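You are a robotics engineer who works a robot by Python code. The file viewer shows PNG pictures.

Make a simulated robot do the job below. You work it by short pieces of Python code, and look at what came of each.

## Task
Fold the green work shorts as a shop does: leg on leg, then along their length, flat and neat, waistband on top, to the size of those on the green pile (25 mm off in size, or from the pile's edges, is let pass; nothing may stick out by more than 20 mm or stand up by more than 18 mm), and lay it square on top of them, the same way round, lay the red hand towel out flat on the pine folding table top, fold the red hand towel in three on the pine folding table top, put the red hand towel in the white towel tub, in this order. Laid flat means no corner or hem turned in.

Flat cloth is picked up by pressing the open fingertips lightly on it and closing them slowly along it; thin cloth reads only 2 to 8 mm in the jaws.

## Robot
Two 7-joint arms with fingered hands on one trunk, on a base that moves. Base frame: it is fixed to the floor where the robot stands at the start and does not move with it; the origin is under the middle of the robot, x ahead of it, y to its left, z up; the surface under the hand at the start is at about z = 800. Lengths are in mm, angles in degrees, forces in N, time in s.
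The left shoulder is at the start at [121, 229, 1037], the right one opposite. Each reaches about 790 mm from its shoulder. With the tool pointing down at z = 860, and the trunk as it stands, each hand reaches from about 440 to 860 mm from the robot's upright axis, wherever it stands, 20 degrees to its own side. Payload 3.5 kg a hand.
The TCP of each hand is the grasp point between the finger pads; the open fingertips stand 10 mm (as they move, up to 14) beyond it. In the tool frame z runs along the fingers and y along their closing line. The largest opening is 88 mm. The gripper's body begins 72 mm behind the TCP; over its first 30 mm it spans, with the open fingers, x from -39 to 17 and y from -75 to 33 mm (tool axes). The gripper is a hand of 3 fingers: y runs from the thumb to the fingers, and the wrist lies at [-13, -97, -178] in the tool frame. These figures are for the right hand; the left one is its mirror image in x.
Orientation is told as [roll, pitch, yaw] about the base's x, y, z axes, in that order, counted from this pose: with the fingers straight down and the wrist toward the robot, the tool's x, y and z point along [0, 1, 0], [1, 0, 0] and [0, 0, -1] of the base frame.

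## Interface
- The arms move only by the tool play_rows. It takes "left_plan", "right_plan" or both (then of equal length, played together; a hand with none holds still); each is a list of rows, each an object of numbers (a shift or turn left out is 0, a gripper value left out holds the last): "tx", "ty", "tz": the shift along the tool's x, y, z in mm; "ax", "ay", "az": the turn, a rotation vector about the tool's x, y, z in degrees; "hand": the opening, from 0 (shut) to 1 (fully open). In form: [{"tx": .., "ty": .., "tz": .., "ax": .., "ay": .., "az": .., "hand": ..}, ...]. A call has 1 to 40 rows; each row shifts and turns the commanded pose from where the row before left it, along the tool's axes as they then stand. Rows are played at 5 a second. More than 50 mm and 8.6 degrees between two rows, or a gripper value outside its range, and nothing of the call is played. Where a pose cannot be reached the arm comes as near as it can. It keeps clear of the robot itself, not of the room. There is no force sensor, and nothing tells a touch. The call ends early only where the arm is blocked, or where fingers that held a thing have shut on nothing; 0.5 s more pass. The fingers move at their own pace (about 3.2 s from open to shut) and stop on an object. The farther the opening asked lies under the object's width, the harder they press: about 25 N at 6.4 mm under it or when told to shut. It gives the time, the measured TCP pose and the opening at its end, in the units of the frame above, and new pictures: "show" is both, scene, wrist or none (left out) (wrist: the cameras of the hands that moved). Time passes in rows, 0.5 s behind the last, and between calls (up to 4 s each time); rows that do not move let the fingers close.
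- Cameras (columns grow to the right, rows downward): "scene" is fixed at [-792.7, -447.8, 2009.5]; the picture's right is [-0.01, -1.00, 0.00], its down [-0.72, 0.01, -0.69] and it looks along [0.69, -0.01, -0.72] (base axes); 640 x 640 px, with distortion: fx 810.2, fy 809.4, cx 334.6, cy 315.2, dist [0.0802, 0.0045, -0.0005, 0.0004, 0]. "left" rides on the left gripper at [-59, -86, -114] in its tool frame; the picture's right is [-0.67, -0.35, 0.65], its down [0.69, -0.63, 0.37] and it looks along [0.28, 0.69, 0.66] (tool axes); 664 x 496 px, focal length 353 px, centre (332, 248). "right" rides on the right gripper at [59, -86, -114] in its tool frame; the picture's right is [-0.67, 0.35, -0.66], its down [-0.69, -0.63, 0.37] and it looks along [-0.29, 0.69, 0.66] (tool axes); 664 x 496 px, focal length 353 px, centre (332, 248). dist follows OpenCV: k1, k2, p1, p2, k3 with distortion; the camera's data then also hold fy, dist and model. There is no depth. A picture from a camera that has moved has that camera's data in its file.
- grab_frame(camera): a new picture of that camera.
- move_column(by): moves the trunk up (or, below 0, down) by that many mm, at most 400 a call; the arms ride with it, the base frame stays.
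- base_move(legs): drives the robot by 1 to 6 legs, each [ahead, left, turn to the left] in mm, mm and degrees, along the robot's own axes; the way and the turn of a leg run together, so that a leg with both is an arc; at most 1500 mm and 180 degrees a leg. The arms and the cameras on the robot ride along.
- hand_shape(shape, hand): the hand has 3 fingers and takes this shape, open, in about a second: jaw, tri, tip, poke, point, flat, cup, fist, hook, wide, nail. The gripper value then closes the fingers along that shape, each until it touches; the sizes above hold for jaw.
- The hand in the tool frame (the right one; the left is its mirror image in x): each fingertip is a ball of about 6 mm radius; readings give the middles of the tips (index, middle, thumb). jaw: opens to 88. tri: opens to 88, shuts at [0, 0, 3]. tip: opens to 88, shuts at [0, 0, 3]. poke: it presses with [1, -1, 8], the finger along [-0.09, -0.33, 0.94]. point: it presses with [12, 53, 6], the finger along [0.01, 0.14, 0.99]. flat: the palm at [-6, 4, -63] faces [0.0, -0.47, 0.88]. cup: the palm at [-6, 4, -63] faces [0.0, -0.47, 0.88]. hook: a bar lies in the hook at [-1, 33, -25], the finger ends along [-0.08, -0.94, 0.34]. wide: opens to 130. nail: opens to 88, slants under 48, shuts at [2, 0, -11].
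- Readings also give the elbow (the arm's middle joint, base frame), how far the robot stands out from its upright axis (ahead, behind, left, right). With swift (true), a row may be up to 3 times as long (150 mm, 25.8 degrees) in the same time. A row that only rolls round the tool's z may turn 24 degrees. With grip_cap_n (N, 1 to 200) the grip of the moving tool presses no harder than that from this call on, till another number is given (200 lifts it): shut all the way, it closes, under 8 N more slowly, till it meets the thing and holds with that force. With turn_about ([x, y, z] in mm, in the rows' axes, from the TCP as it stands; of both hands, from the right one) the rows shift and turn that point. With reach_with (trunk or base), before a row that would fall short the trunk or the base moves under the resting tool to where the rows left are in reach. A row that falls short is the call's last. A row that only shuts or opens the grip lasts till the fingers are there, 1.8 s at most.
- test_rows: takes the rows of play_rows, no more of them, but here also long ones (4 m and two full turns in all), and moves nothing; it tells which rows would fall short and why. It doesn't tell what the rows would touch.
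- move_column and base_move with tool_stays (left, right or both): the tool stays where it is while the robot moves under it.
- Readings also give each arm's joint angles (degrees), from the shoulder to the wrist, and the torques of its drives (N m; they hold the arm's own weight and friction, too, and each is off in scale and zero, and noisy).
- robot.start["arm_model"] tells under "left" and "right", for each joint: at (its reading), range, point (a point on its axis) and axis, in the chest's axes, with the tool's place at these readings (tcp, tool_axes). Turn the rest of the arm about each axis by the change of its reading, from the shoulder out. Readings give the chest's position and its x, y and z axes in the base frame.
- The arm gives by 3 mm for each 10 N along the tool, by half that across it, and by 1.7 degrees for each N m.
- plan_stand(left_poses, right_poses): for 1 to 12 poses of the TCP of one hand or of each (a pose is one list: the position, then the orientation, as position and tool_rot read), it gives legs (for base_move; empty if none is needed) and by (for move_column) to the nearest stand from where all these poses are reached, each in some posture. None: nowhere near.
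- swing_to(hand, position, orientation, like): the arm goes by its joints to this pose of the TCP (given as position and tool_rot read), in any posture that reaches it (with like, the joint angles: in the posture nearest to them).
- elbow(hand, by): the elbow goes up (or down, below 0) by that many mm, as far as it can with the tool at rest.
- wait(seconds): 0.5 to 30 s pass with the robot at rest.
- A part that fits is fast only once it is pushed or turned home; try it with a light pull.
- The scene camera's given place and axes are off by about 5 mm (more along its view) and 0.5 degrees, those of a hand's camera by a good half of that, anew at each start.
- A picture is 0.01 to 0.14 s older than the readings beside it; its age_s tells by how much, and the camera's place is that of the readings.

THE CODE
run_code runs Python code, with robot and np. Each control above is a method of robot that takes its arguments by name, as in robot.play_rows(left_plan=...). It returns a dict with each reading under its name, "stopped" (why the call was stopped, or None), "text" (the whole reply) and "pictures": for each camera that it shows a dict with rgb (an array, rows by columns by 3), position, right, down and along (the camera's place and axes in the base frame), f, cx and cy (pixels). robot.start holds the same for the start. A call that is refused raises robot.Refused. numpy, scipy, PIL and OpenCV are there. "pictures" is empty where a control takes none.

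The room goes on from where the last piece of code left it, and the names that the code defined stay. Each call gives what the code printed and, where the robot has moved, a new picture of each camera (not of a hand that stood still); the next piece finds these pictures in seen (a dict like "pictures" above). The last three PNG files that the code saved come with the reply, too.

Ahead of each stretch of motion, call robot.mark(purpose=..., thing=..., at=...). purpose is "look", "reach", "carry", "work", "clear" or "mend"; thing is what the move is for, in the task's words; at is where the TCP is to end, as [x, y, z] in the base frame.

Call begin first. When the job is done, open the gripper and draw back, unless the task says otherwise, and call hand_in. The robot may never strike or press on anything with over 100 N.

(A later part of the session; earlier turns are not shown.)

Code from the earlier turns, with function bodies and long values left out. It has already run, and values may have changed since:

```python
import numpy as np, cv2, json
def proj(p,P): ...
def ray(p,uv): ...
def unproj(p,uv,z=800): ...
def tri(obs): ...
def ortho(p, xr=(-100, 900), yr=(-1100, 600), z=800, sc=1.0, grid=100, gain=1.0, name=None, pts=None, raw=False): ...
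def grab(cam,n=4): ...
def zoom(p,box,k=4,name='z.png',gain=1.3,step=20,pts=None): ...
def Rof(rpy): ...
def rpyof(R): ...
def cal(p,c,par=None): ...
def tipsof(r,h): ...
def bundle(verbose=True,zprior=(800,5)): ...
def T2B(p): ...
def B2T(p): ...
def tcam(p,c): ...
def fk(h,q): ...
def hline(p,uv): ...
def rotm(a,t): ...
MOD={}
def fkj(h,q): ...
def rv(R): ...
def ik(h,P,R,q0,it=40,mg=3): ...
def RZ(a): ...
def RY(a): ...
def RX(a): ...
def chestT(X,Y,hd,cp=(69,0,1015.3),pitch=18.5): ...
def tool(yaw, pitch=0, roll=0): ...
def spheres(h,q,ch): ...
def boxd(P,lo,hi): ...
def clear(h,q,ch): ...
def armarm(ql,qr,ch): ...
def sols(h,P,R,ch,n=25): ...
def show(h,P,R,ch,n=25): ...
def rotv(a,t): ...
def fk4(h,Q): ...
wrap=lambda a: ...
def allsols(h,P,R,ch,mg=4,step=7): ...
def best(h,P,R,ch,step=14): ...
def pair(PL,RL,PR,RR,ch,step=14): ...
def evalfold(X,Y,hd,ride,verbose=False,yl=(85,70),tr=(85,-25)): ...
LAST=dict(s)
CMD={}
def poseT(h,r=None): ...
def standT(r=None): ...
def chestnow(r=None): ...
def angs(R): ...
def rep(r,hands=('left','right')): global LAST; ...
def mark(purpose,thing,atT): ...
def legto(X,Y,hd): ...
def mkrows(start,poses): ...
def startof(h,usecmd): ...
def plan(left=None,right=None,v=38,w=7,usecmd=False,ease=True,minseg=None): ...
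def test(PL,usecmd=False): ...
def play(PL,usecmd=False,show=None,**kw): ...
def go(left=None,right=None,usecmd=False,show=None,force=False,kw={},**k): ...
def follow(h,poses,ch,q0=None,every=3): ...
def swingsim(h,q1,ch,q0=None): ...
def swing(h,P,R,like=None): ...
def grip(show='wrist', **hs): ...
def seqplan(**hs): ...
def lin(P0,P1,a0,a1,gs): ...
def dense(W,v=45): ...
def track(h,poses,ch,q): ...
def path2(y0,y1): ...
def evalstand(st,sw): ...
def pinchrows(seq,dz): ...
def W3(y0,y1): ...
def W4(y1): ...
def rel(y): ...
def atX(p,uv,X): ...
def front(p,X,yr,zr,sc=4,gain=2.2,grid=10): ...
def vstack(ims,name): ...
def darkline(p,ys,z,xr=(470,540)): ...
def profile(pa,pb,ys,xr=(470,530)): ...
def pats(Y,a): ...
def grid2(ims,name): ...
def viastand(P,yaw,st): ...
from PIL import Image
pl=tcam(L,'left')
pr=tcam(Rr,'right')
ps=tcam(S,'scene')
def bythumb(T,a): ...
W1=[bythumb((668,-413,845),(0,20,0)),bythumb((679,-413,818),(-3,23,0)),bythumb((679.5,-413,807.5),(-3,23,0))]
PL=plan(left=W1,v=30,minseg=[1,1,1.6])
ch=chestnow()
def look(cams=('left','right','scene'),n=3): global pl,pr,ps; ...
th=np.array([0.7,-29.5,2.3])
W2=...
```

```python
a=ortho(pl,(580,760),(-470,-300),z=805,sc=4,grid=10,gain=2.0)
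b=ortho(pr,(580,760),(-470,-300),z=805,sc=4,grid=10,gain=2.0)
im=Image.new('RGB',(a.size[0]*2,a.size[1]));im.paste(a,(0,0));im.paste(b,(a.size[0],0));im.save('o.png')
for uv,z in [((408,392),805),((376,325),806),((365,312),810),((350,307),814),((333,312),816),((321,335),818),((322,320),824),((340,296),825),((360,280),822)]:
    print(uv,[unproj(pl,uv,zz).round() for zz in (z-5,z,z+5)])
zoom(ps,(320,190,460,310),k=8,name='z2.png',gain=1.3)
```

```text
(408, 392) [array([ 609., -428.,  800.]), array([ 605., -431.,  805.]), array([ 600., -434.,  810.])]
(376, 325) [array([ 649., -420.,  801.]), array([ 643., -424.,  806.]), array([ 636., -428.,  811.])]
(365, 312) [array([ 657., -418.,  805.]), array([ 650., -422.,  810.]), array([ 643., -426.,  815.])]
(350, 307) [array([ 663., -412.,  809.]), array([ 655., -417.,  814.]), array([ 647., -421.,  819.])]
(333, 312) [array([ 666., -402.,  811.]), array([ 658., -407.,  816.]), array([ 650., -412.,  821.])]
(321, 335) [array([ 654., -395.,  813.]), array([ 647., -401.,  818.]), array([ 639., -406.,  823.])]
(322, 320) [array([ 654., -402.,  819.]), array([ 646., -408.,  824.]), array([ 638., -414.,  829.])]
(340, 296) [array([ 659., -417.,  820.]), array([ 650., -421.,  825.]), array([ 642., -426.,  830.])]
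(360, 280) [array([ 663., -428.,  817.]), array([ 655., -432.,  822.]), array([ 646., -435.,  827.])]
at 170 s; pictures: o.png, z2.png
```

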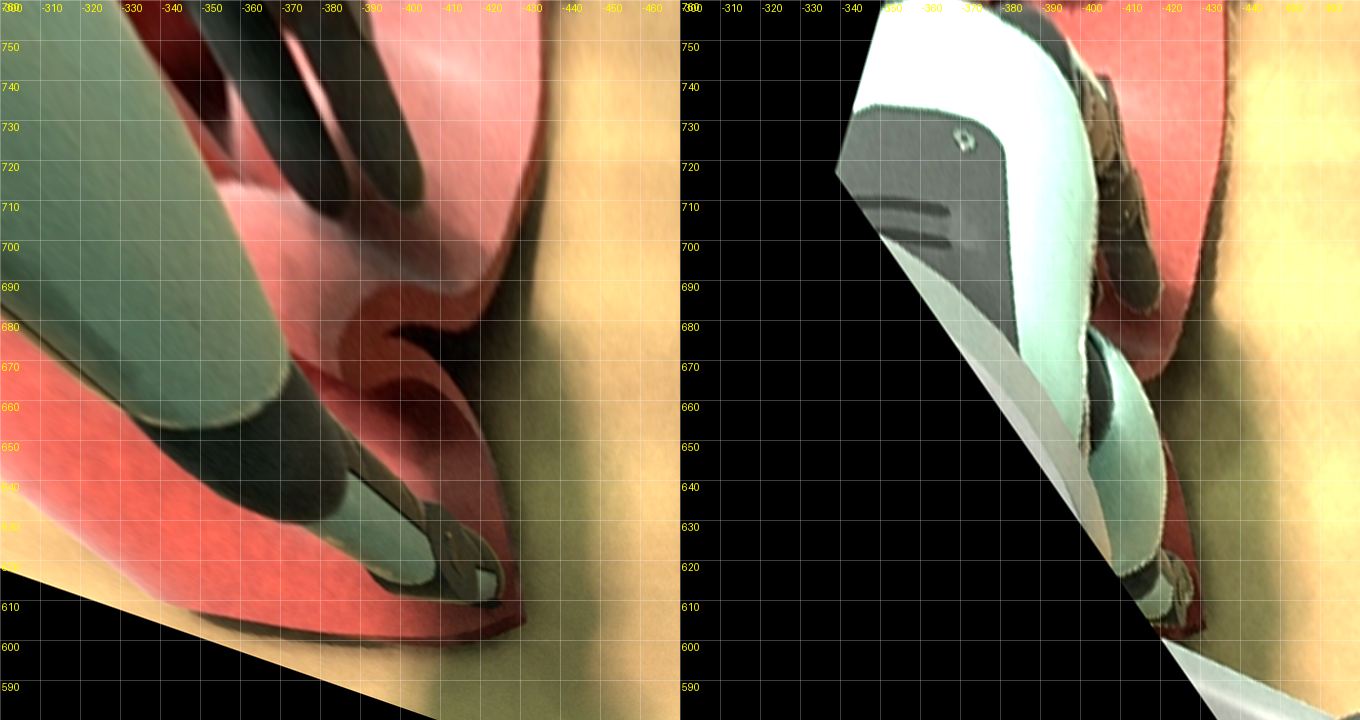

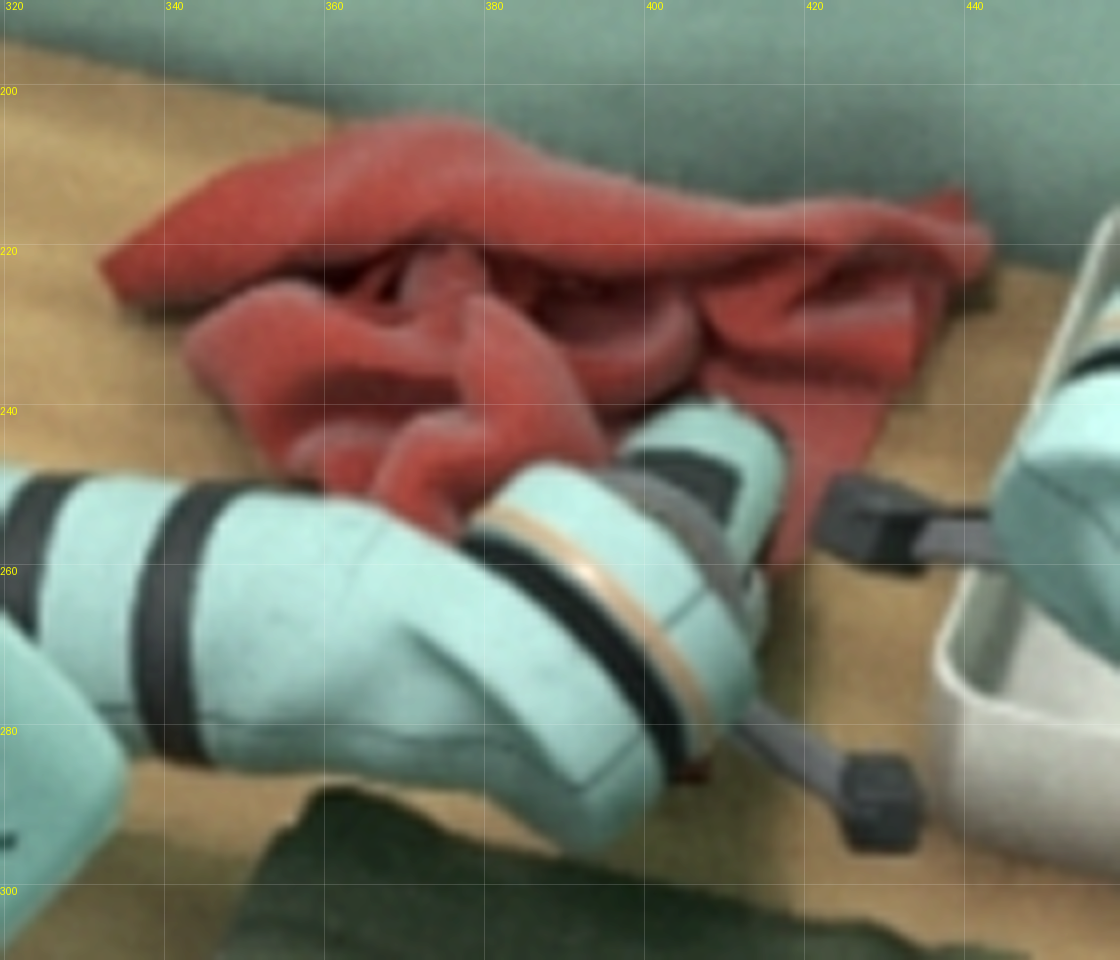

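```python
W3=[bythumb((607,-423,807.5),(7,30,0)),bythumb((590,-431,807.5),(16,29,0)),bythumb((575,-440,807.5),(30,20,0))]
for w_ in W3:
    print(w_[0].round(1),'cam',(w_[0]+w_[1]@np.array([-59,-86,-114])).round(),'wrist',(w_[0]+w_[1]@np.array([13,-97,-178])).round())
W4=[((595,-426,809.5),tool(35,0,0),None)]
ch=chestnow()
q=follow('left',plan(left=W3+W4,v=14,w=4,usecmd=True)['left'],ch,every=2)
A_,ra=spheres('left',q,ch);B_,rb=spheres('right',np.array(LAST['right_joint angles']),ch)
print((np.linalg.norm(A_[:,None]-B_[None],axis=2)-ra[:,None]-rb[None]).min())
print(MOD['left']['rg'])
print(A_.round(),ra)
```

```text
[ 631.3 -420.7  824.2] cam [ 508. -495.  880.] wrist [ 458. -429.  930.]
[ 613.9 -424.9  823.8] cam [ 505. -518.  882.] wrist [ 446. -460.  932.]
[ 598.7 -427.1  819.8] cam [ 524. -538.  897.] wrist [ 461. -492.  954.]
0 [ 638. -419.  821.] [  83.   27.  -56.   88.   51. -127.  129.] 0 [ 460. -138.  905.] [209.  45. 120.]
2 [ 631. -421.  824.] [  82.   25.  -58.   89.   46. -131.  134.] 0 [ 455. -144.  897.] [219.  37. 117.]
4 [ 616. -424.  824.] [  80.   17.  -53.   85.   47. -145.  141.] 0 [ 436. -173.  877.] [234.  17. 103.]
6 [ 606. -426.  823.] [  78.   10.  -45.   80.   48. -154.  146.] 0 [ 416. -198.  864.] [241.   4.  90.]
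8 [ 600. -427.  821.] [  77.    4.  -36.   75.   47. -161.  150.] 0 [ 396. -223.  857.] [244.  -3.  78.]
10 [ 597. -427.  818.] [  76.   -1.  -27.   72.   43. -161.  147.] 0 [ 381. -238.  854.] [243.  -6.  70.]
12 [ 596. -427.  814.] [  76.   -4.  -18.   71.   42. -161.  145.] 0 [ 374. -247.  855.] [240.  -5.  66.]
14 [ 595. -426.  810.] [  77.   -6.  -12.   70.   42. -161.  144.] 0 [ 370. -254.  858.] [237.  -2.  64.]
15 [ 595. -426.  810.] [  77.   -6.  -10.   69.   42. -161.  143.] 0 [ 369. -255.  859.] [236.  -1.  63.]
43.81568972052224
[[ -66.  170.]
 [ -23.  147.]
 [-147.  147.]
 [   2.  144.]
 [-164.  164.]
 [-164.  164.]
 [-172.  172.]]
[[ 185.  -70. 1011.]
 [ 249. -135.  958.]
 [ 314. -199.  904.]
 [ 369. -255.  859.]
 [ 411. -320.  897.]
 [ 453. -385.  936.]
 [ 481. -428.  962.]
 [ 508. -471.  987.]
 [ 537. -451.  939.]
 [ 572. -428.  896.]
 [ 558. -524.  923.]
 [ 595. -426.  849.]] [55. 55. 55. 55. 45. 45. 45. 45. 42. 38. 22. 22.]
at 170 s; pictures: none, as the robot has not moved
```

```python
for yw,pt,rl in [(0,0,0),(10,0,0),(20,0,0),(30,0,0)]:
    Sx=allsols('left',(600,-420,809.5),tool(yw,pt,rl),ch,step=14)
    print(yw,pt,rl)
    for q in Sx:
        if q[5]<0: print('   ',q.round(),spheres('left',q,ch)[0][3].round(),np.round(clear('left',q,ch)))
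W3=[bythumb((607,-422,807.5),(3,30,0)),bythumb((592,-424,807.5),(3,29,0)),bythumb((577,-426,807.5),(6,19,0))]
for w_ in W3:
    print(w_[0].round(1),'cam',(w_[0]+w_[1]@np.array([-59,-86,-114])).round(),'wrist',(w_[0]+w_[1]@np.array([13,-97,-178])).round())
W4=[((602,-421,809.5),tool(12,0,0),None)]
q=follow('left',plan(left=W3+W4,v=14,w=4,usecmd=True)['left'],ch,every=2)
```

```text
0 0 0
    [  67.  -11.    0.   87.   16. -128.   77.] [ 336. -247.  818.] [231. -42.  49.]
    [  69.    2.  -14.   87.   39. -136.   96.] [ 380. -205.  824.] [231. -36.  74.]
    [  73.   14.  -28.   87.   58. -138.  112.] [ 422. -168.  851.] [231.  -9. 100.]
    [  80.   24.  -42.   88.   71. -132.  121.] [ 454. -141.  892.] [231.  32. 118.]
    [  88.   32.  -56.   88.   79. -122.  125.] [ 474. -126.  940.] [231.  53. 126.]
    [  97.   37.  -70.   88.   84. -112.  128.] [ 484. -121.  988.] [231.  53. 125.]
    [ 107.   39.  -84.   88.   88. -100.  129.] [ 484. -125. 1034.] [231.  53. 120.]
    [116.  39. -98.  88.  91. -89. 129.] [ 477. -136. 1078.] [231.  53. 113.]
    [ 126.   36. -112.   88.   95.  -76.  128.] [ 462. -155. 1118.] [231.  53. 105.]
    [ 135.   31. -126.   88.  100.  -63.  126.] [ 438. -182. 1153.] [231.  53.  92.]
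    [ 143.   23. -140.   87.  107.  -49.  122.] [ 405. -217. 1179.] [231.  53.  54.]
10 0 0
    [  69.  -13.    0.   83.   13. -132.   88.] [ 336. -255.  826.] [231. -34.  49.]
    [  70.   -0.  -14.   83.   38. -142.  108.] [ 378. -218.  831.] [231. -29.  71.]
    [  75.   11.  -28.   83.   61. -147.  125.] [ 419. -183.  856.] [231.  -4.  95.]
    [  81.   21.  -42.   84.   75. -142.  135.] [ 450. -157.  895.] [231.  35. 112.]
    [  89.   29.  -56.   84.   83. -132.  139.] [ 470. -143.  940.] [231.  53. 120.]
    [  98.   33.  -70.   84.   89. -120.  140.] [ 480. -138.  987.] [231.  53. 119.]
    [ 107.   36.  -84.   85.   93. -108.  140.] [ 481. -142. 1033.] [231.  53. 113.]
    [117.  35. -98.  85.  97. -96. 139.] [ 473. -153. 1076.] [231.  53. 106.]
    [ 126.   33. -112.   84.  101.  -83.  137.] [ 458. -171. 1115.] [231.  53.  98.]
    [ 135.   28. -126.   84.  107.  -70.  133.] [ 433. -197. 1149.] [231.  53.  86.]
    [ 143.   20. -140.   84.  116.  -56.  128.] [ 400. -230. 1173.] [231.  53.  49.]
20 0 0
    [  71.  -13.    0.   78.   13. -137.  102.] [ 339. -262.  836.] [231. -24.  50.]
    [  73.   -2.  -14.   78.   40. -150.  122.] [ 378. -229.  841.] [231. -19.  70.]
    [  77.    9.  -28.   79.   66. -156.  141.] [ 416. -198.  864.] [231.   4.  90.]
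    [  83.   19.  -42.   79.   81. -152.  150.] [ 446. -174.  899.] [231.  39. 106.]
    [  90.   26.  -56.   79.   89. -141.  152.] [ 466. -160.  942.] [231.  53. 113.]
    [  99.   30.  -70.   80.   94. -128.  152.] [ 476. -155.  987.] [231.  53. 112.]
    [ 108.   32.  -84.   80.   99. -116.  150.] [ 476. -159. 1031.] [231.  53. 106.]
    [ 117.   32.  -98.   80.  103. -103.  148.] [ 469. -169. 1073.] [231.  53.  99.]
    [ 126.   30. -112.   80.  108.  -90.  145.] [ 453. -187. 1111.] [231.  53.  91.]
    [ 134.   25. -126.   79.  115.  -77.  140.] [ 429. -211. 1142.] [231.  53.  81.]
    [ 142.   17. -140.   79.  124.  -63.  133.] [ 397. -242. 1164.] [231.  53.  47.]
30 0 0
    [  74.  -13.    0.   73.   16. -144.  117.] [ 345. -268.  848.] [231. -12.  53.]
    [  76.   -3.  -14.   73.   47. -159.  139.] [ 380. -239.  854.] [231.  -6.  69.]
    [  92.   22.  -56.   74.   97. -150.  166.] [ 461. -177.  946.] [231.  53. 106.]
    [ 100.   27.  -70.   74.  101. -136.  164.] [ 470. -173.  988.] [231.  53. 105.]
    [ 109.   29.  -84.   74.  105. -123.  160.] [ 471. -176. 1029.] [231.  53.  99.]
    [ 117.   29.  -98.   74.  110. -110.  157.] [ 463. -186. 1069.] [231.  53.  93.]
    [ 126.   26. -112.   74.  115.  -97.  152.] [ 448. -202. 1104.] [231.  53.  85.]
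    [ 134.   22. -126.   74.  123.  -84.  147.] [ 425. -225. 1133.] [231.  53.  77.]
    [ 140.   15. -140.   73.  133.  -71.  139.] [ 395. -253. 1153.] [231.  53.  48.]
[ 631.4 -421.4  824.2] cam [ 503. -487.  880.] wrist [ 458. -417.  930.]
[ 616.7 -423.4  823.8] cam [ 489. -489.  882.] wrist [ 445. -419.  932.]
[ 604.1 -423.9  819.3] cam [ 492. -495.  899.] wrist [ 454. -427.  956.]
0 [ 638. -420.  822.] [  83.   27.  -56.   89.   51. -125.  128.] 0 [ 461. -136.  906.] [208.  46. 121.]
2 [ 632. -421.  824.] [  82.   28.  -60.   92.   44. -126.  130.] 0 [ 460. -132.  901.] [219.  41. 122.]
4 [ 611. -424.  823.] [  80.   25.  -56.   94.   49. -133.  132.] 0 [ 453. -140.  889.] [237.  29. 118.]
6 [ 604. -424.  819.] [  79.   22.  -50.   92.   56. -138.  133.] 0 [ 447. -149.  883.] [240.  23. 114.]
8 [ 603. -423.  815.] [  79.   20.  -45.   88.   62. -141.  133.] 0 [ 444. -158.  882.] [236.  22. 110.]
10 [ 602. -422.  812.] [  79.   18.  -40.   84.   68. -144.  134.] 0 [ 441. -165.  882.] [232.  22. 107.]
12 [ 602. -421.  810.] [  79.   18.  -37.   82.   71. -145.  135.] 0 [ 440. -169.  883.] [229.  23. 106.]
at 170 s; pictures: none, as the robot has not moved
```

```python
mark('work','red hand towel',W3[-1][0])
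go(left=W3,v=14,w=4,usecmd=True)
look()
print(np.array([B2T(t) for t in tipsof(LAST,'left')]).round(1))
zoom(pl,(220,160,520,490),k=3,name='z1.png',gain=1.8)
a=ortho(pl,(550,730),(-470,-300),z=805,sc=4,grid=10,gain=2.0)
b=ortho(pr,(550,730),(-470,-300),z=805,sc=4,grid=10,gain=2.0)
im=Image.new('RGB',(a.size[0]*2,a.size[1]));im.paste(a,(0,0));im.paste(b,(a.size[0],0));im.save('o.png')
```

```text
test: ['every row is in reach']
t 172.1 stopped: None stand [ -17.6 -250.8  -20.2] chest z 1015.6 out [680.0, 260.0, 320.0, 470.0]
  left [ 604.9 -423.9  822.1] ypr [ 5.9 19.   0.1] w 46.8 elb [ 448. -147.  888.] q [80, 23, -50, 93, 57, -139, 134] tipz [4.0, 3.9, 3.1]
  >> ["left joints allow a turn about the tool's z of: [190.0, -50.0]"]
   err left [ 0.8 -0.1  2.8]
[[ 634.8 -425.8  828. ]
 [ 632.3 -412.   827.8]
 [ 578.3 -426.9  809.6]]
at 172 s; pictures: scene, left, z1.png, o.png
```

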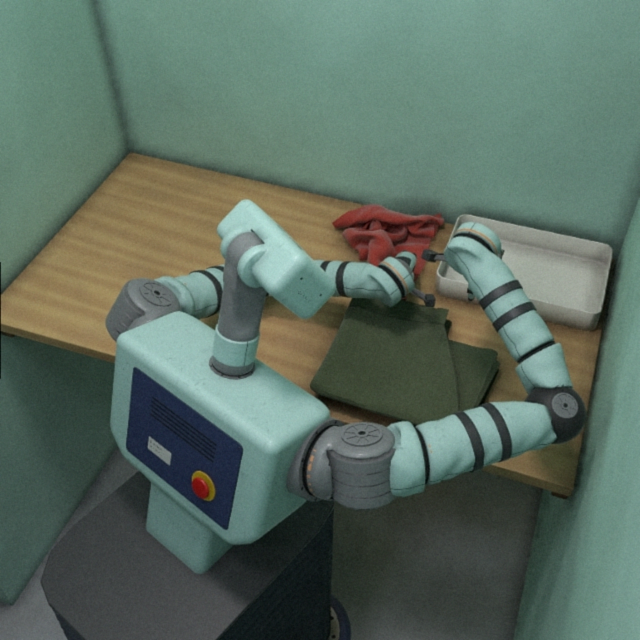

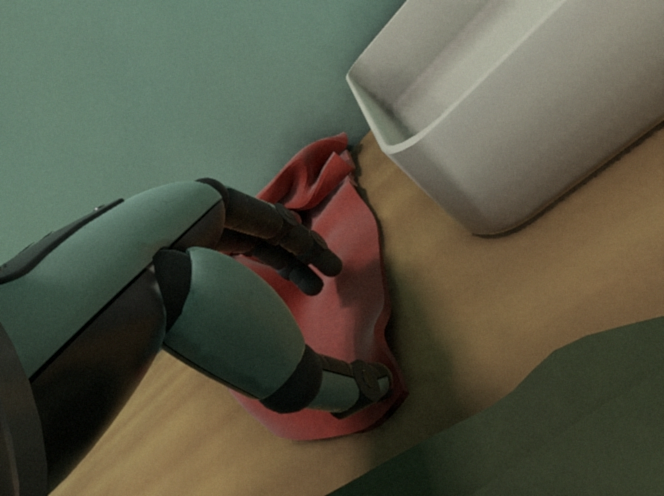

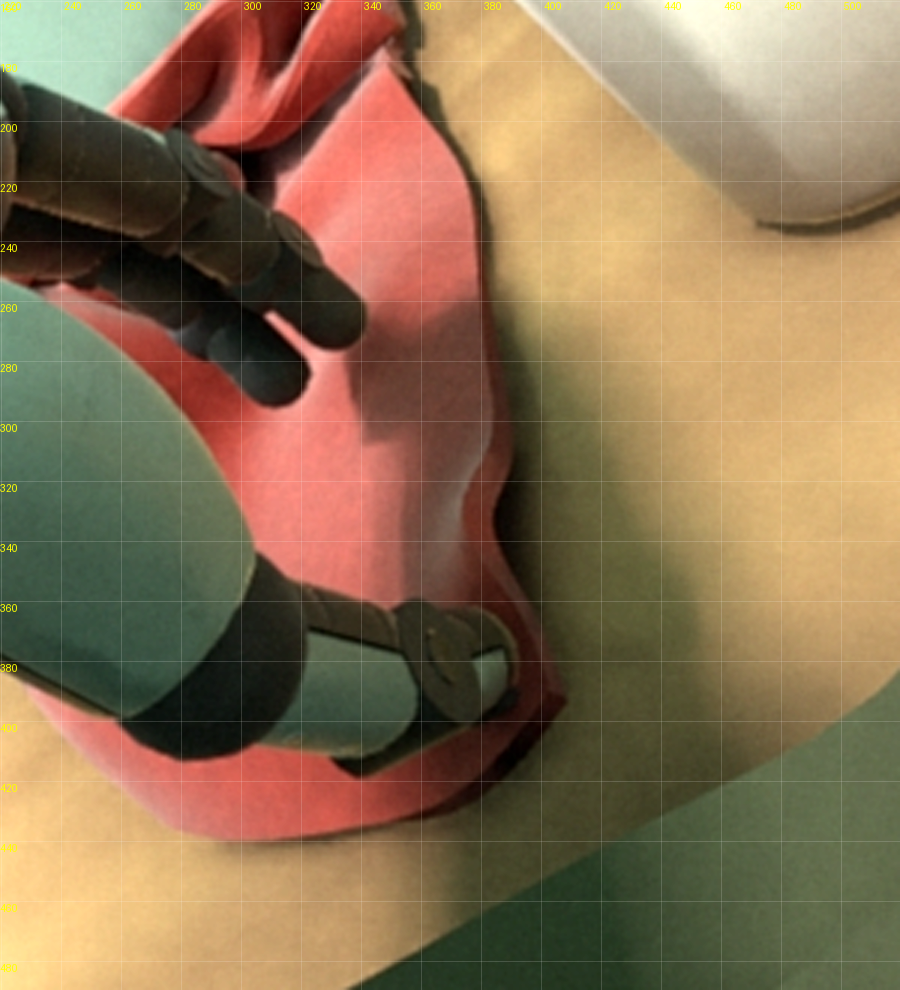

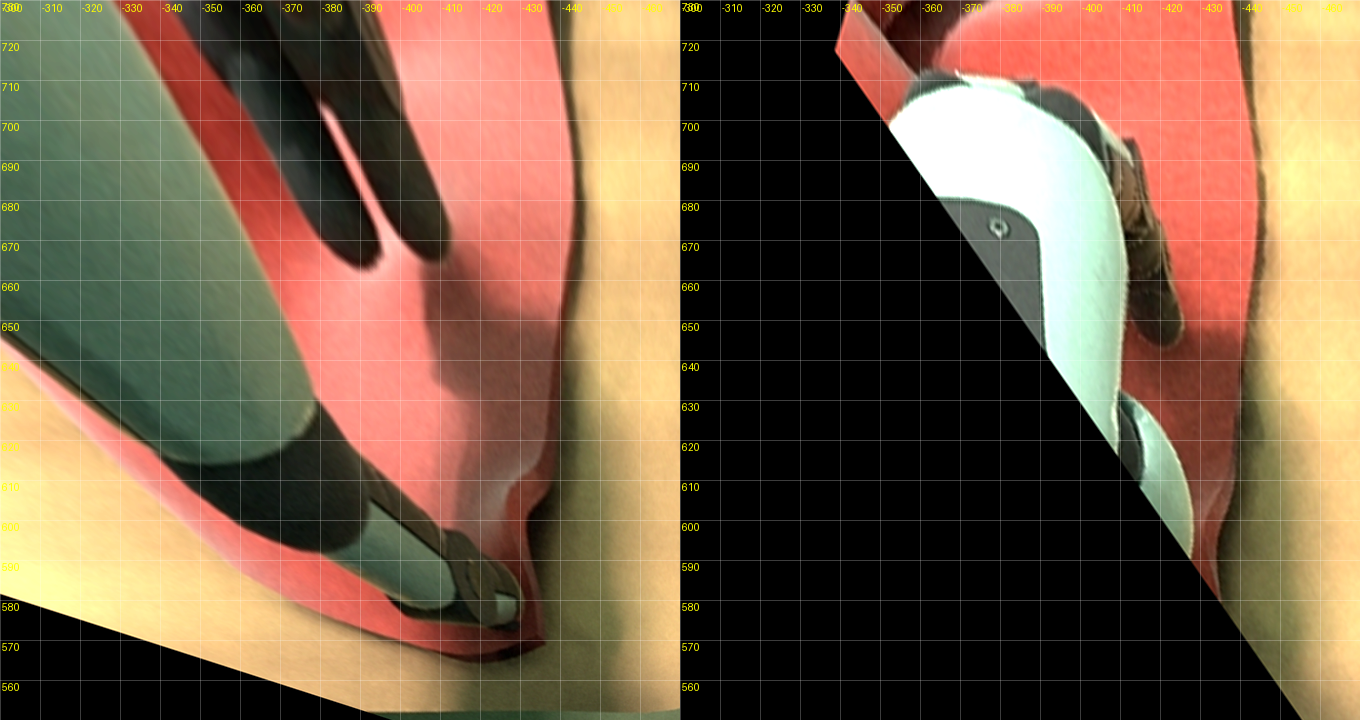

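```python
P0,R0_=CMD['left']
mark('reach','red hand towel',(602,-421.5,810))
seq=[]
for i,(f,g) in enumerate(zip([.25,.55,.82,1.0],[.47,.43,.41,.41])):
    th=np.array([0.7,-(6.5+g*44),2.4])
    P,R=bythumb((577.5,-426.5,807.5),(6+6*f,19*(1-f),0));seq.append((P,R,g))
print(seq[-1][0])
Pp=np.array([602,-421.5,810.0]);Rp=tool(12,0,0)
seq+=[(Pp,Rp,g) for g in (.41,.36,.31,.26,.21,.16,.11,.06,0,0,0)]
PL=seqplan(left=seq)
if test(PL,True): play(PL,True)
look()
zoom(pl,(220,160,520,490),k=3,name='z1.png',gain=1.8)
zoom(pr,(0,0,210,220),k=4,name='z2.png',gain=1.6)
```

```text
[ 601.64928031 -422.08255043  809.9       ]
test: ['every row is in reach']
t 175.5 stopped: None stand [ -17.6 -250.8  -20.2] chest z 1015.5 out [680.0, 260.0, 310.0, 470.0]
  left [ 602.9 -422.5  811.9] ypr [12.1  0.4 -0.4] w 7.9 elb [ 440. -167.  886.] q [80, 18, -38, 83, 72, -146, 136] tipz [1.9, 2.2, 0.5]
  >> ["left joints allow a turn about the tool's z of: [150.0, -20.0]"]
   err left [ 0.9 -1.   1.9]
at 176 s; pictures: scene, left, z1.png, z2.png
```

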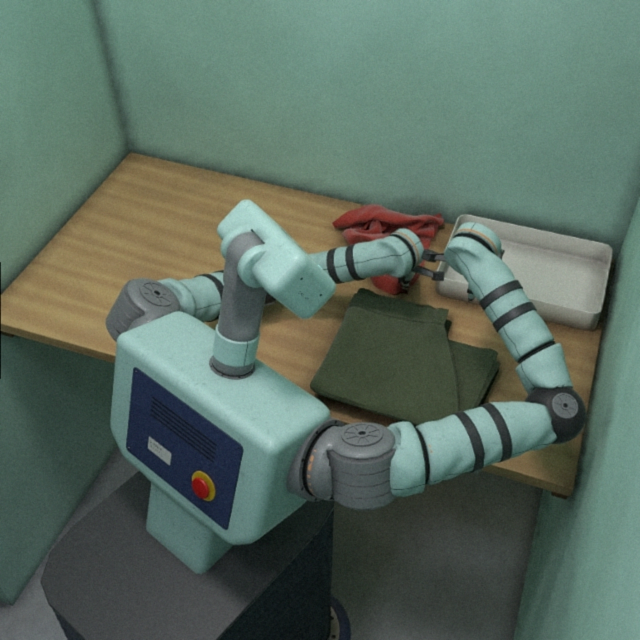

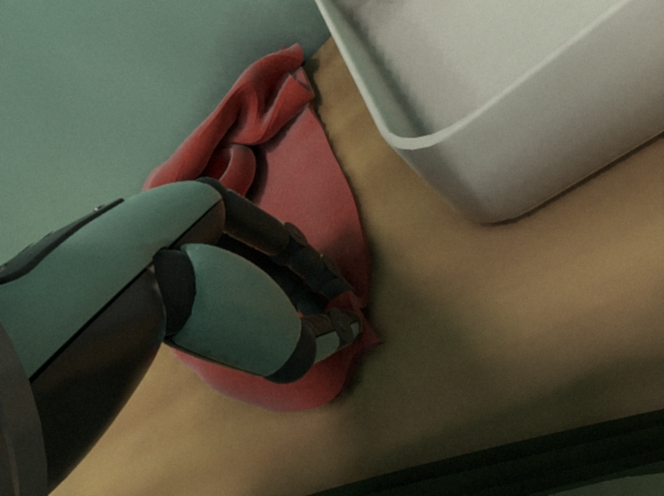

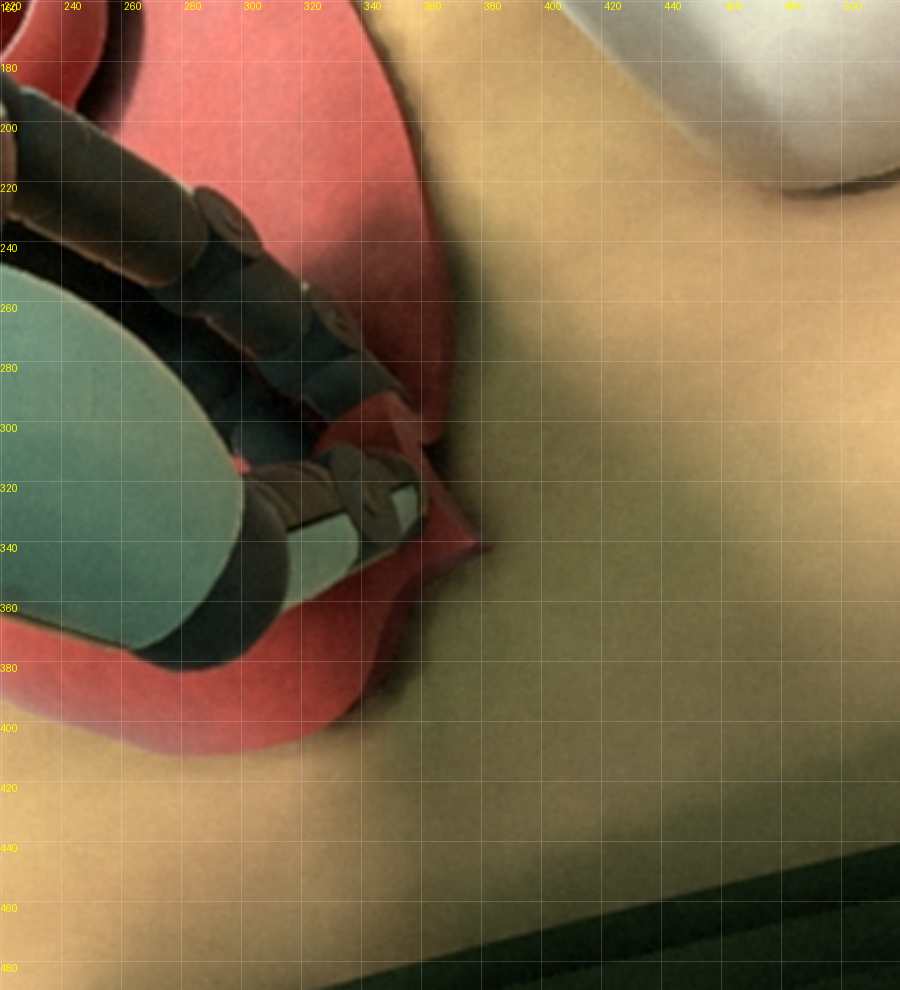

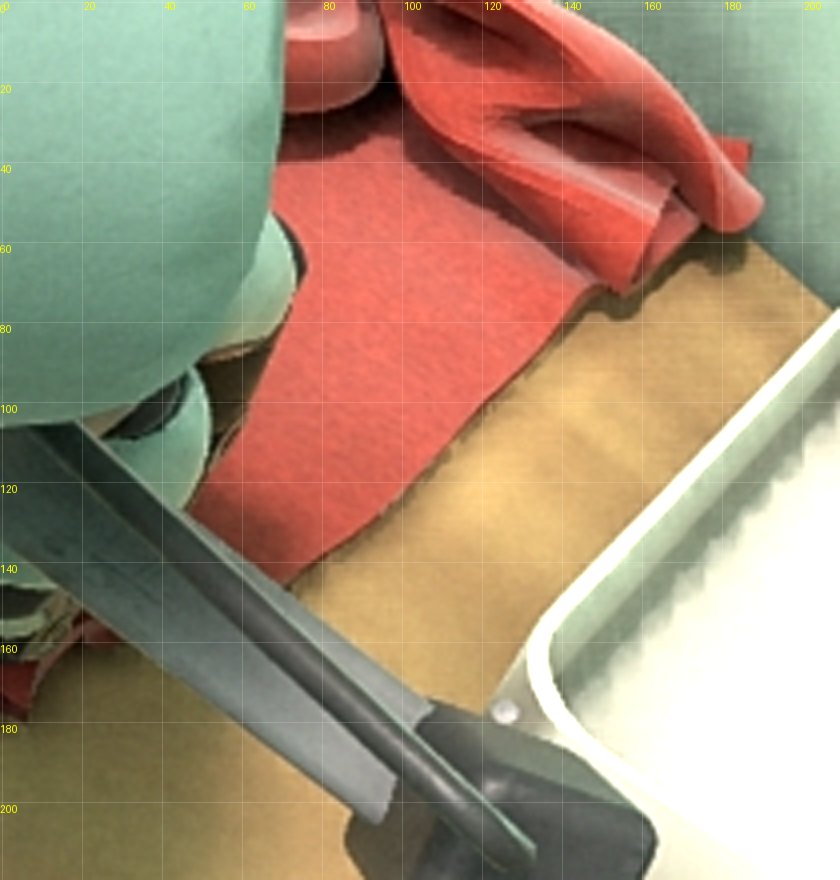

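```python
WL=[((610,-415,880),tool(5,8,0)),((630,-380,1050),tool(-15,25,0)),((635,-345,1230),tool(-30,42,0)),((625,-325,1400),tool(-35,52,0))]
PL=plan(left=WL,v=36,w=6,usecmd=True,minseg=[3,1,1,1])
ch=chestnow()
q=follow('left',PL['left'],ch,every=2)
print(len(PL['left']));test(PL,True)
```

```text
0 [ 603. -421.  819.] [  80.   19.  -38.   83.   72. -145.  134.] 0 [ 443. -167.  889.] [229.  29. 107.]
2 [ 608. -417.  860.] [  82.   21.  -37.   88.   73. -148.  132.] 0 [ 451. -162.  903.] [228.  43. 111.]
4 [ 615. -409.  917.] [  85.   25.  -36.   94.   72. -146.  124.] 0 [ 464. -148.  925.] [225.  65. 118.]
6 [ 624. -394.  986.] [  89.   32.  -33.   99.   71. -139.  112.] 0 [ 478. -125.  957.] [220.  97. 126.]
8 [ 630. -379. 1056.] [  93.   37.  -29.  102.   71. -130.   98.] 0 [ 485. -103.  989.] [217. 129. 132.]
10 [ 633. -365. 1124.] [  97.   41.  -24.  102.   70. -123.   87.] 0 [ 488.  -89. 1017.] [218. 157. 135.]
12 [ 635. -351. 1192.] [ 101.   44.  -20.   99.   70. -114.   76.] 0 [ 487.  -79. 1044.] [218. 165. 128.]
14 [ 635. -341. 1261.] [ 107.   45.  -16.   93.   70. -108.   65.] 0 [ 483.  -80. 1077.] [220. 167. 130.]
16 [ 631. -332. 1329.] [ 116.   45.  -15.   84.   70. -104.   58.] 0 [ 473.  -90. 1118.] [225. 169. 131.]
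18 [ 626. -326. 1388.] [124.  44. -14.  74.  68. -99.  50.] 0 [ 457.  -99. 1156.] [231. 172. 128.]
19 [ 625. -325. 1400.] [126.  44. -14.  71.  68. -98.  49.] 0 [ 453. -101. 1164.] [232. 173. 128.]
20
test: ['every row is in reach']
at 176 s; pictures: scene
```

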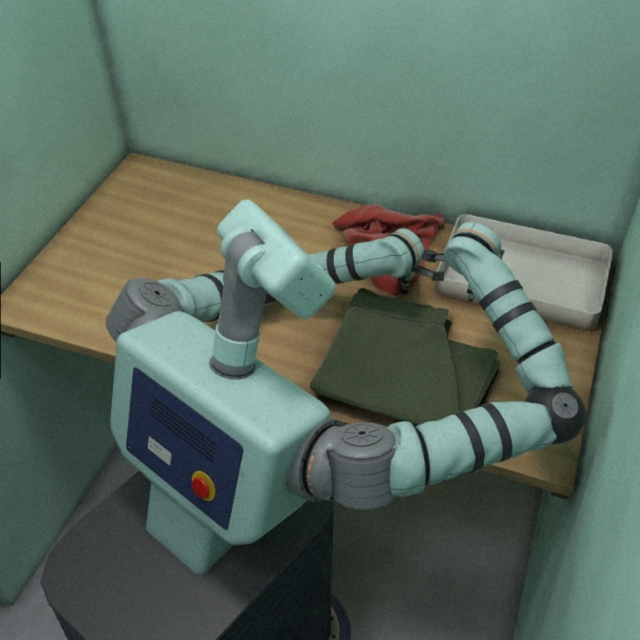

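```python
mark('carry','red hand towel',WL[-1][0])
play(PL,True)
look()
zoom(ps,(250,0,550,330),k=3,name='z1.png',gain=1.2)
zoom(pr,(0,0,664,496),k=1.5,name='z2.png',gain=1.2,step=50)
```

```text
t 179.9 stopped: None stand [ -17.6 -250.8  -20.2] chest z 1015.7 out [680.0, 260.0, 370.0, 470.0]
  left [ 624.8 -325.3 1400.6] ypr [-35.1  51.9   0. ] w 2.2 elb [ 450. -100. 1167.] q [126, 44, -14, 72, 69, -98, 49] tipz [4.4, 1.7, 1.1]
  >> ["left joints allow a turn about the tool's z of: [60.0, -80.0]"]
   err left [-0.2 -0.3  0.6]
at 185 s; pictures: scene, left, z1.png, z2.png
```

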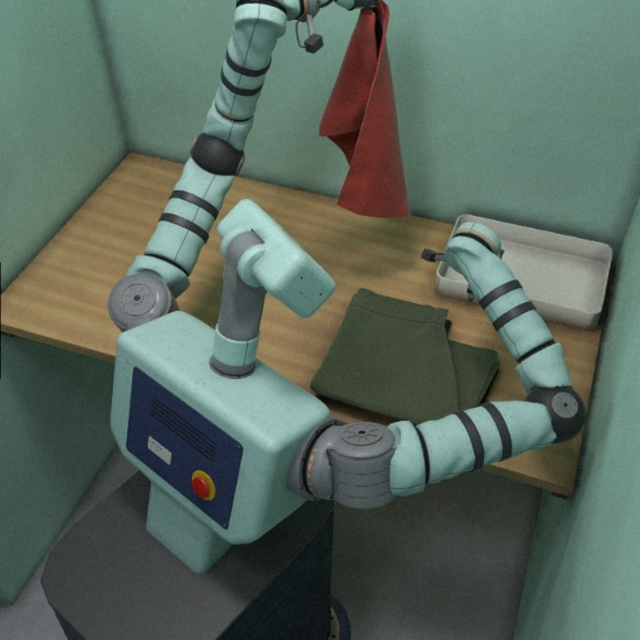

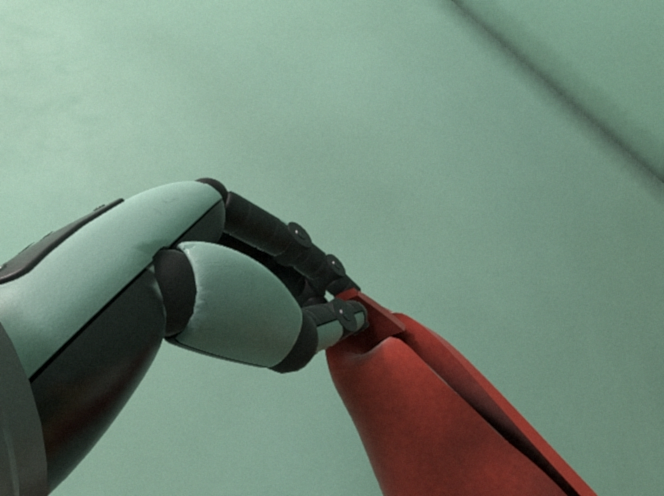

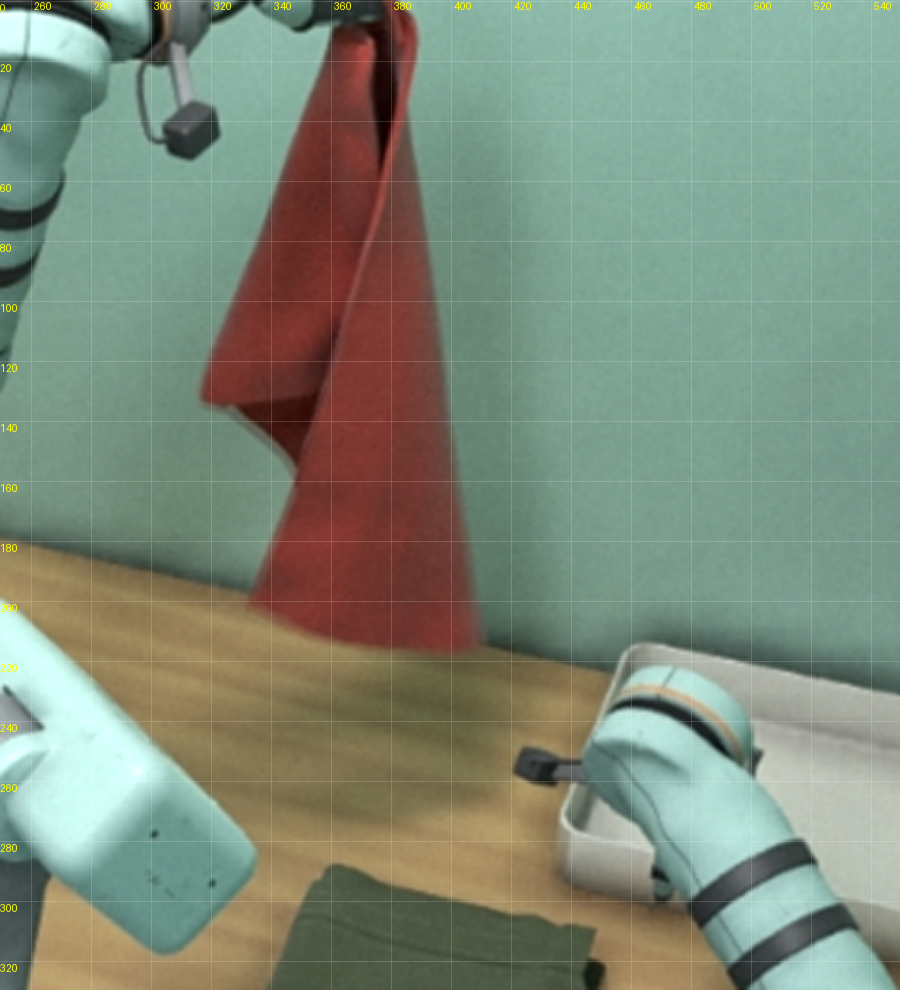

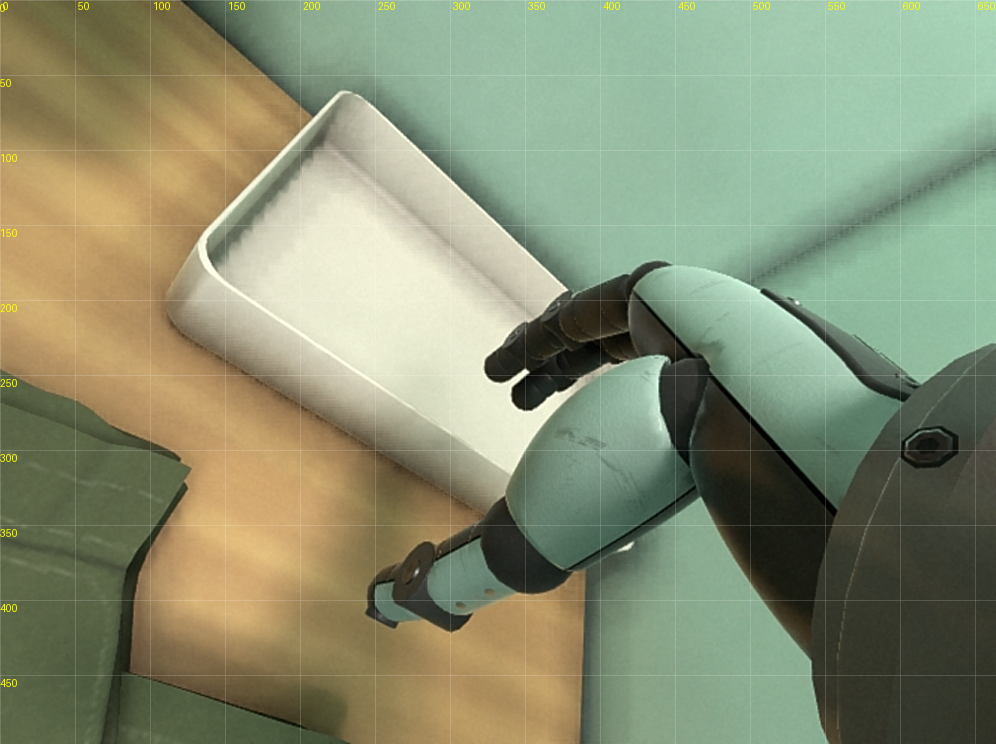

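```python
ps=tcam(grab('scene',8),'scene');pl=tcam(grab('left',6),'left')
zoom(ps,(300,0,430,230),k=6,name='z1.png',gain=1.7,step=10)
zoom(pl,(280,240,620,496),k=4,name='z2.png',gain=1.6)
A=poseT('left')[0]
for nm,uv in dict(B=(332.5,200.5),Cbot=(400,217),Cr=(410,215),Dl=(317,133),Dx=(360,129),mid=(349,158)).items():
    print(nm,[(atX(ps,uv,X).round(),round(np.linalg.norm(atX(ps,uv,X)-A))) for X in (520,570,620,680)])
print(LAST['left_fingertips'])
```

```text
B [(array([ 520., -292., 1062.]), 356), (array([ 570., -274., 1020.]), 388), (array([ 620., -255.,  977.]), 430), (array([ 680., -233.,  926.]), 487)]
Cbot [(array([ 520., -421., 1059.]), 370), (array([ 570., -409., 1016.]), 398), (array([ 620., -397.,  973.]), 434), (array([ 680., -382.,  921.]), 486)]
Cr [(array([ 520., -440., 1068.]), 367), (array([ 570., -428., 1026.]), 392), (array([ 620., -416.,  983.]), 427), (array([ 680., -403.,  932.]), 478)]
Dl [(array([ 520., -264., 1202.]), 233), (array([ 570., -245., 1166.]), 254), (array([ 620., -226., 1129.]), 289), (array([ 680., -202., 1085.]), 343)]
Dx [(array([ 520., -342., 1227.]), 203), (array([ 570., -326., 1192.]), 216), (array([ 620., -310., 1157.]), 245), (array([ 680., -291., 1114.]), 294)]
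mid [(array([ 520., -323., 1164.]), 259), (array([ 570., -306., 1126.]), 281), (array([ 620., -289., 1088.]), 315), (array([ 680., -269., 1042.]), 367)]
[[-6.1, 8.6, 4.4], [7.2, 5.4, 1.7], [-4.1, -3.5, 1.1]]
at 186 s; pictures: z1.png, z2.png
```

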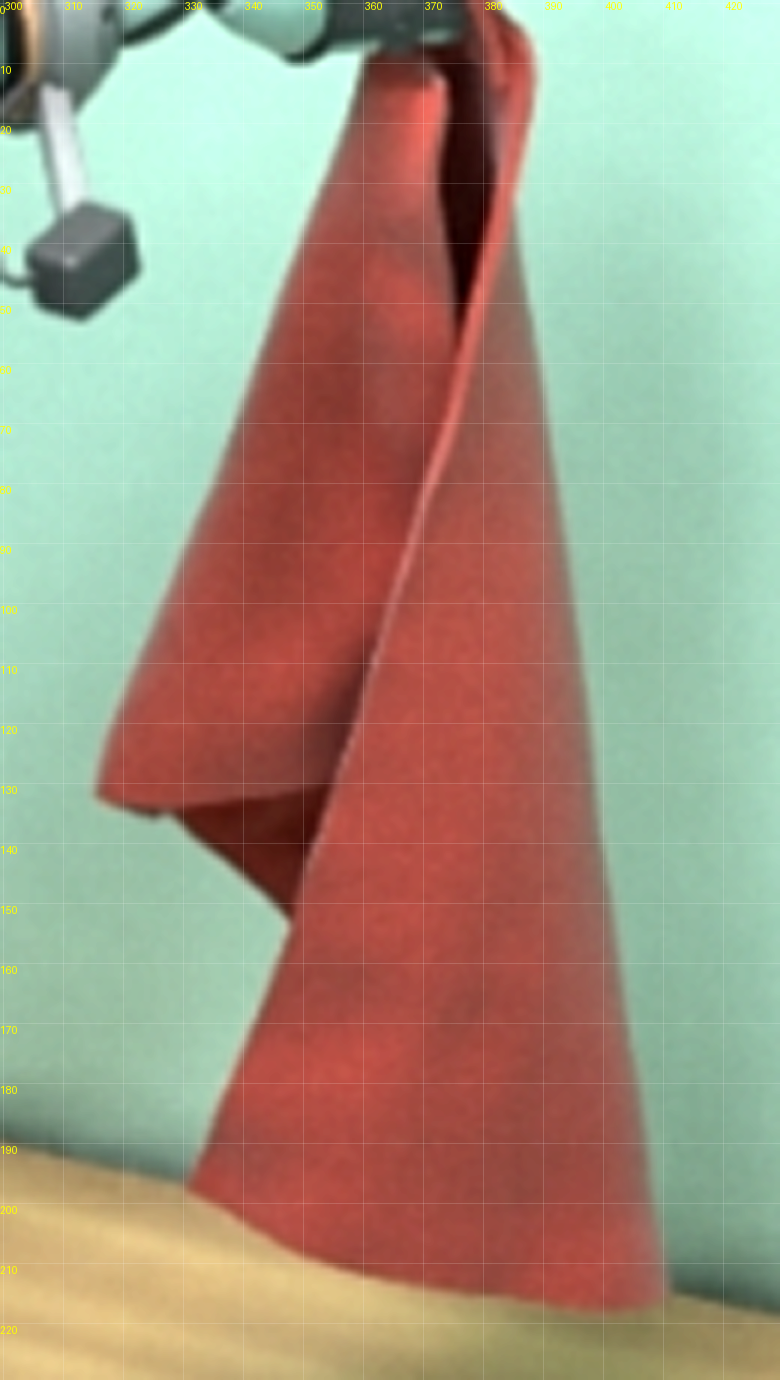

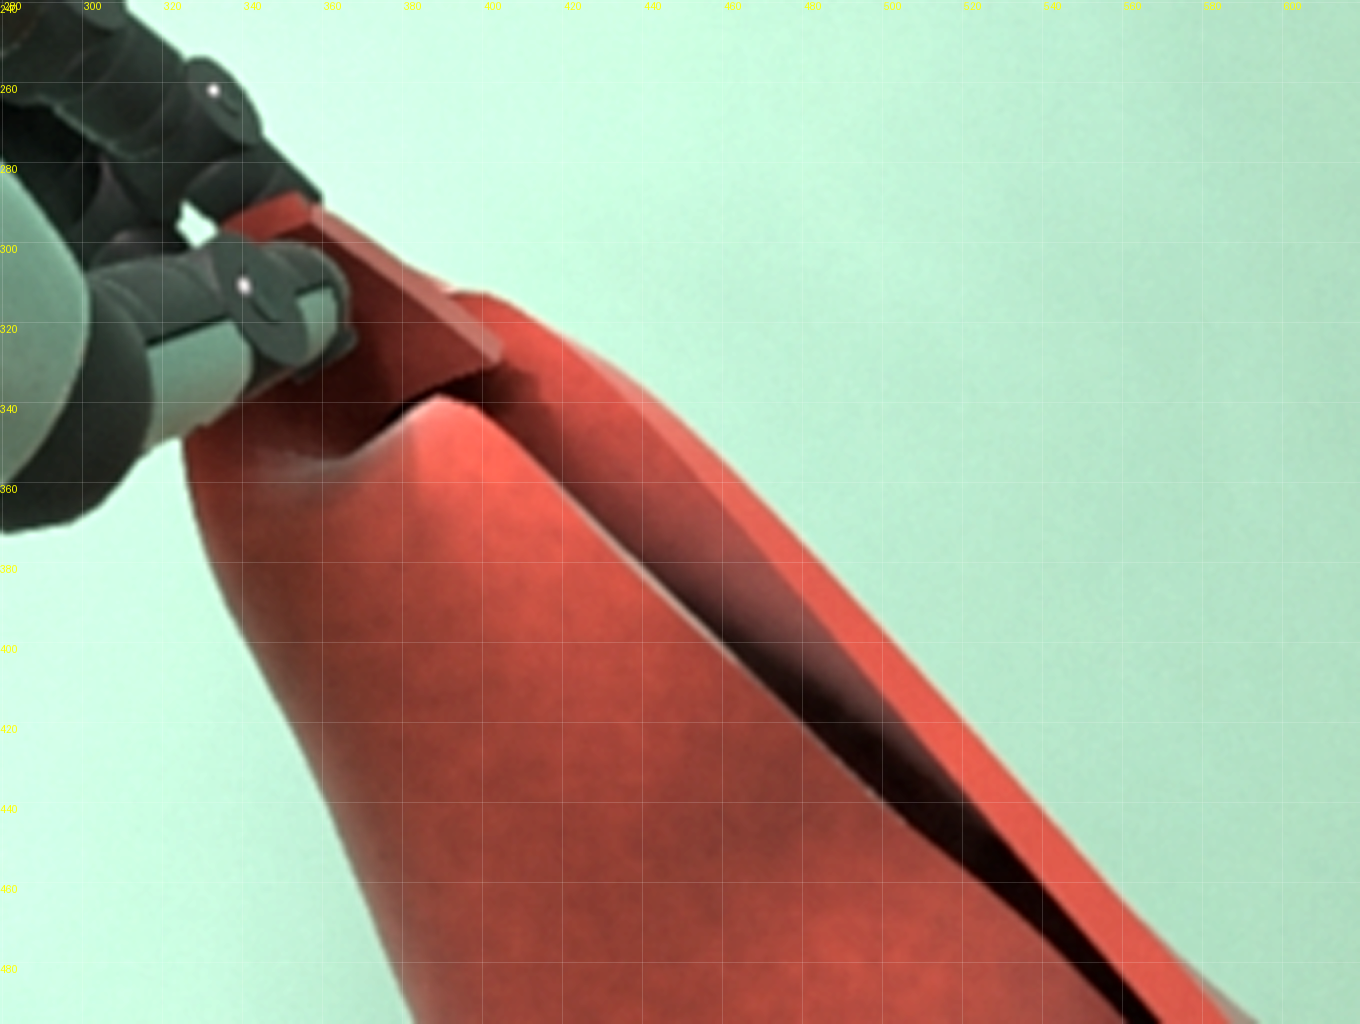

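```python
import itertools,time
def laykeys(cx,cy,beta,yl,yr,Lh=400,Wd=260,side=1):
    u=RZ(beta)@np.array([1.,0,0]);n=RZ(beta+90*side)@np.array([1.,0,0])  # n: from held edge to free edge
    c=np.array([cx,cy,0.]);e=c-n*(Wd/2-15)
    K=[]
    for s,z,p in[(330,1075,45),(165,950,38),(0,815,25)]:
        m=e+n*s+[0,0,z]
        PLh,PRh=(m-u*Lh/2,m+u*Lh/2) if side>0 else (m+u*Lh/2,m-u*Lh/2)
        K.append((PLh,tool(yl,p,0),PRh,tool(yr,p,0)))
    return K
t0=time.time();res=[]
for (X0,Y0,hd),(cx,cy,beta),(yl,yr) in itertools.product([(-60,-280,25),(-140,-280,25),(-60,-280,10),(-60,-220,15),(-100,-350,35)],[(540,-90,0),(540,-120,-15),(580,-90,0)],[(30,65),(50,80)]):
    ch=chestT(X0,Y0,hd);sc_=[]
    for k in laykeys(cx,cy,beta,yl,yr):
        v=pair(*k,ch,step=21)[0];sc_.append(round(v))
        if v<-100: break
    res.append((min(sc_),X0,Y0,hd,cx,cy,beta,yl,yr,sc_))
    if time.time()-t0>100: break
for r in sorted(res,key=lambda r:-r[0]): print(r)
print(time.time()-t0)
```

```text
(-999, -60, -280, 25, 540, -90, 0, 30, 65, [-999])
(-999, -60, -280, 25, 540, -90, 0, 50, 80, [-999])
(-999, -60, -280, 25, 540, -120, -15, 30, 65, [-999])
(-999, -60, -280, 25, 540, -120, -15, 50, 80, [-999])
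(-999, -60, -280, 25, 580, -90, 0, 30, 65, [-999])
(-999, -60, -280, 25, 580, -90, 0, 50, 80, [-999])
(-999, -140, -280, 25, 540, -90, 0, 30, 65, [-999])
(-999, -140, -280, 25, 540, -90, 0, 50, 80, [-999])
(-999, -140, -280, 25, 540, -120, -15, 30, 65, [-999])
(-999, -140, -280, 25, 540, -120, -15, 50, 80, [-999])
(-999, -140, -280, 25, 580, -90, 0, 30, 65, [-999])
(-999, -140, -280, 25, 580, -90, 0, 50, 80, [-999])
(-999, -60, -280, 10, 540, -90, 0, 30, 65, [-999])
(-999, -60, -280, 10, 540, -90, 0, 50, 80, [-999])
(-999, -60, -280, 10, 540, -120, -15, 30, 65, [-999])
(-999, -60, -280, 10, 540, -120, -15, 50, 80, [-999])
(-999, -60, -280, 10, 580, -90, 0, 30, 65, [-999])
(-999, -60, -280, 10, 580, -90, 0, 50, 80, [-999])
(-999, -60, -220, 15, 540, -90, 0, 30, 65, [-999])
(-999, -60, -220, 15, 540, -90, 0, 50, 80, [-999])
(-999, -60, -220, 15, 540, -120, -15, 30, 65, [-999])
(-999, -60, -220, 15, 540, -120, -15, 50, 80, [-999])
(-999, -60, -220, 15, 580, -90, 0, 30, 65, [-999])
(-999, -60, -220, 15, 580, -90, 0, 50, 80, [-999])
(-999, -100, -350, 35, 540, -90, 0, 30, 65, [-999])
(-999, -100, -350, 35, 540, -90, 0, 50, 80, [-999])
(-999, -100, -350, 35, 540, -120, -15, 30, 65, [-999])
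(-999, -100, -350, 35, 540, -120, -15, 50, 80, [-999])
(-999, -100, -350, 35, 580, -90, 0, 30, 65, [-999])
(-999, -100, -350, 35, 580, -90, 0, 50, 80, [-999])
0.07847762107849121
at 186 s; pictures: none, as the robot has not moved
```

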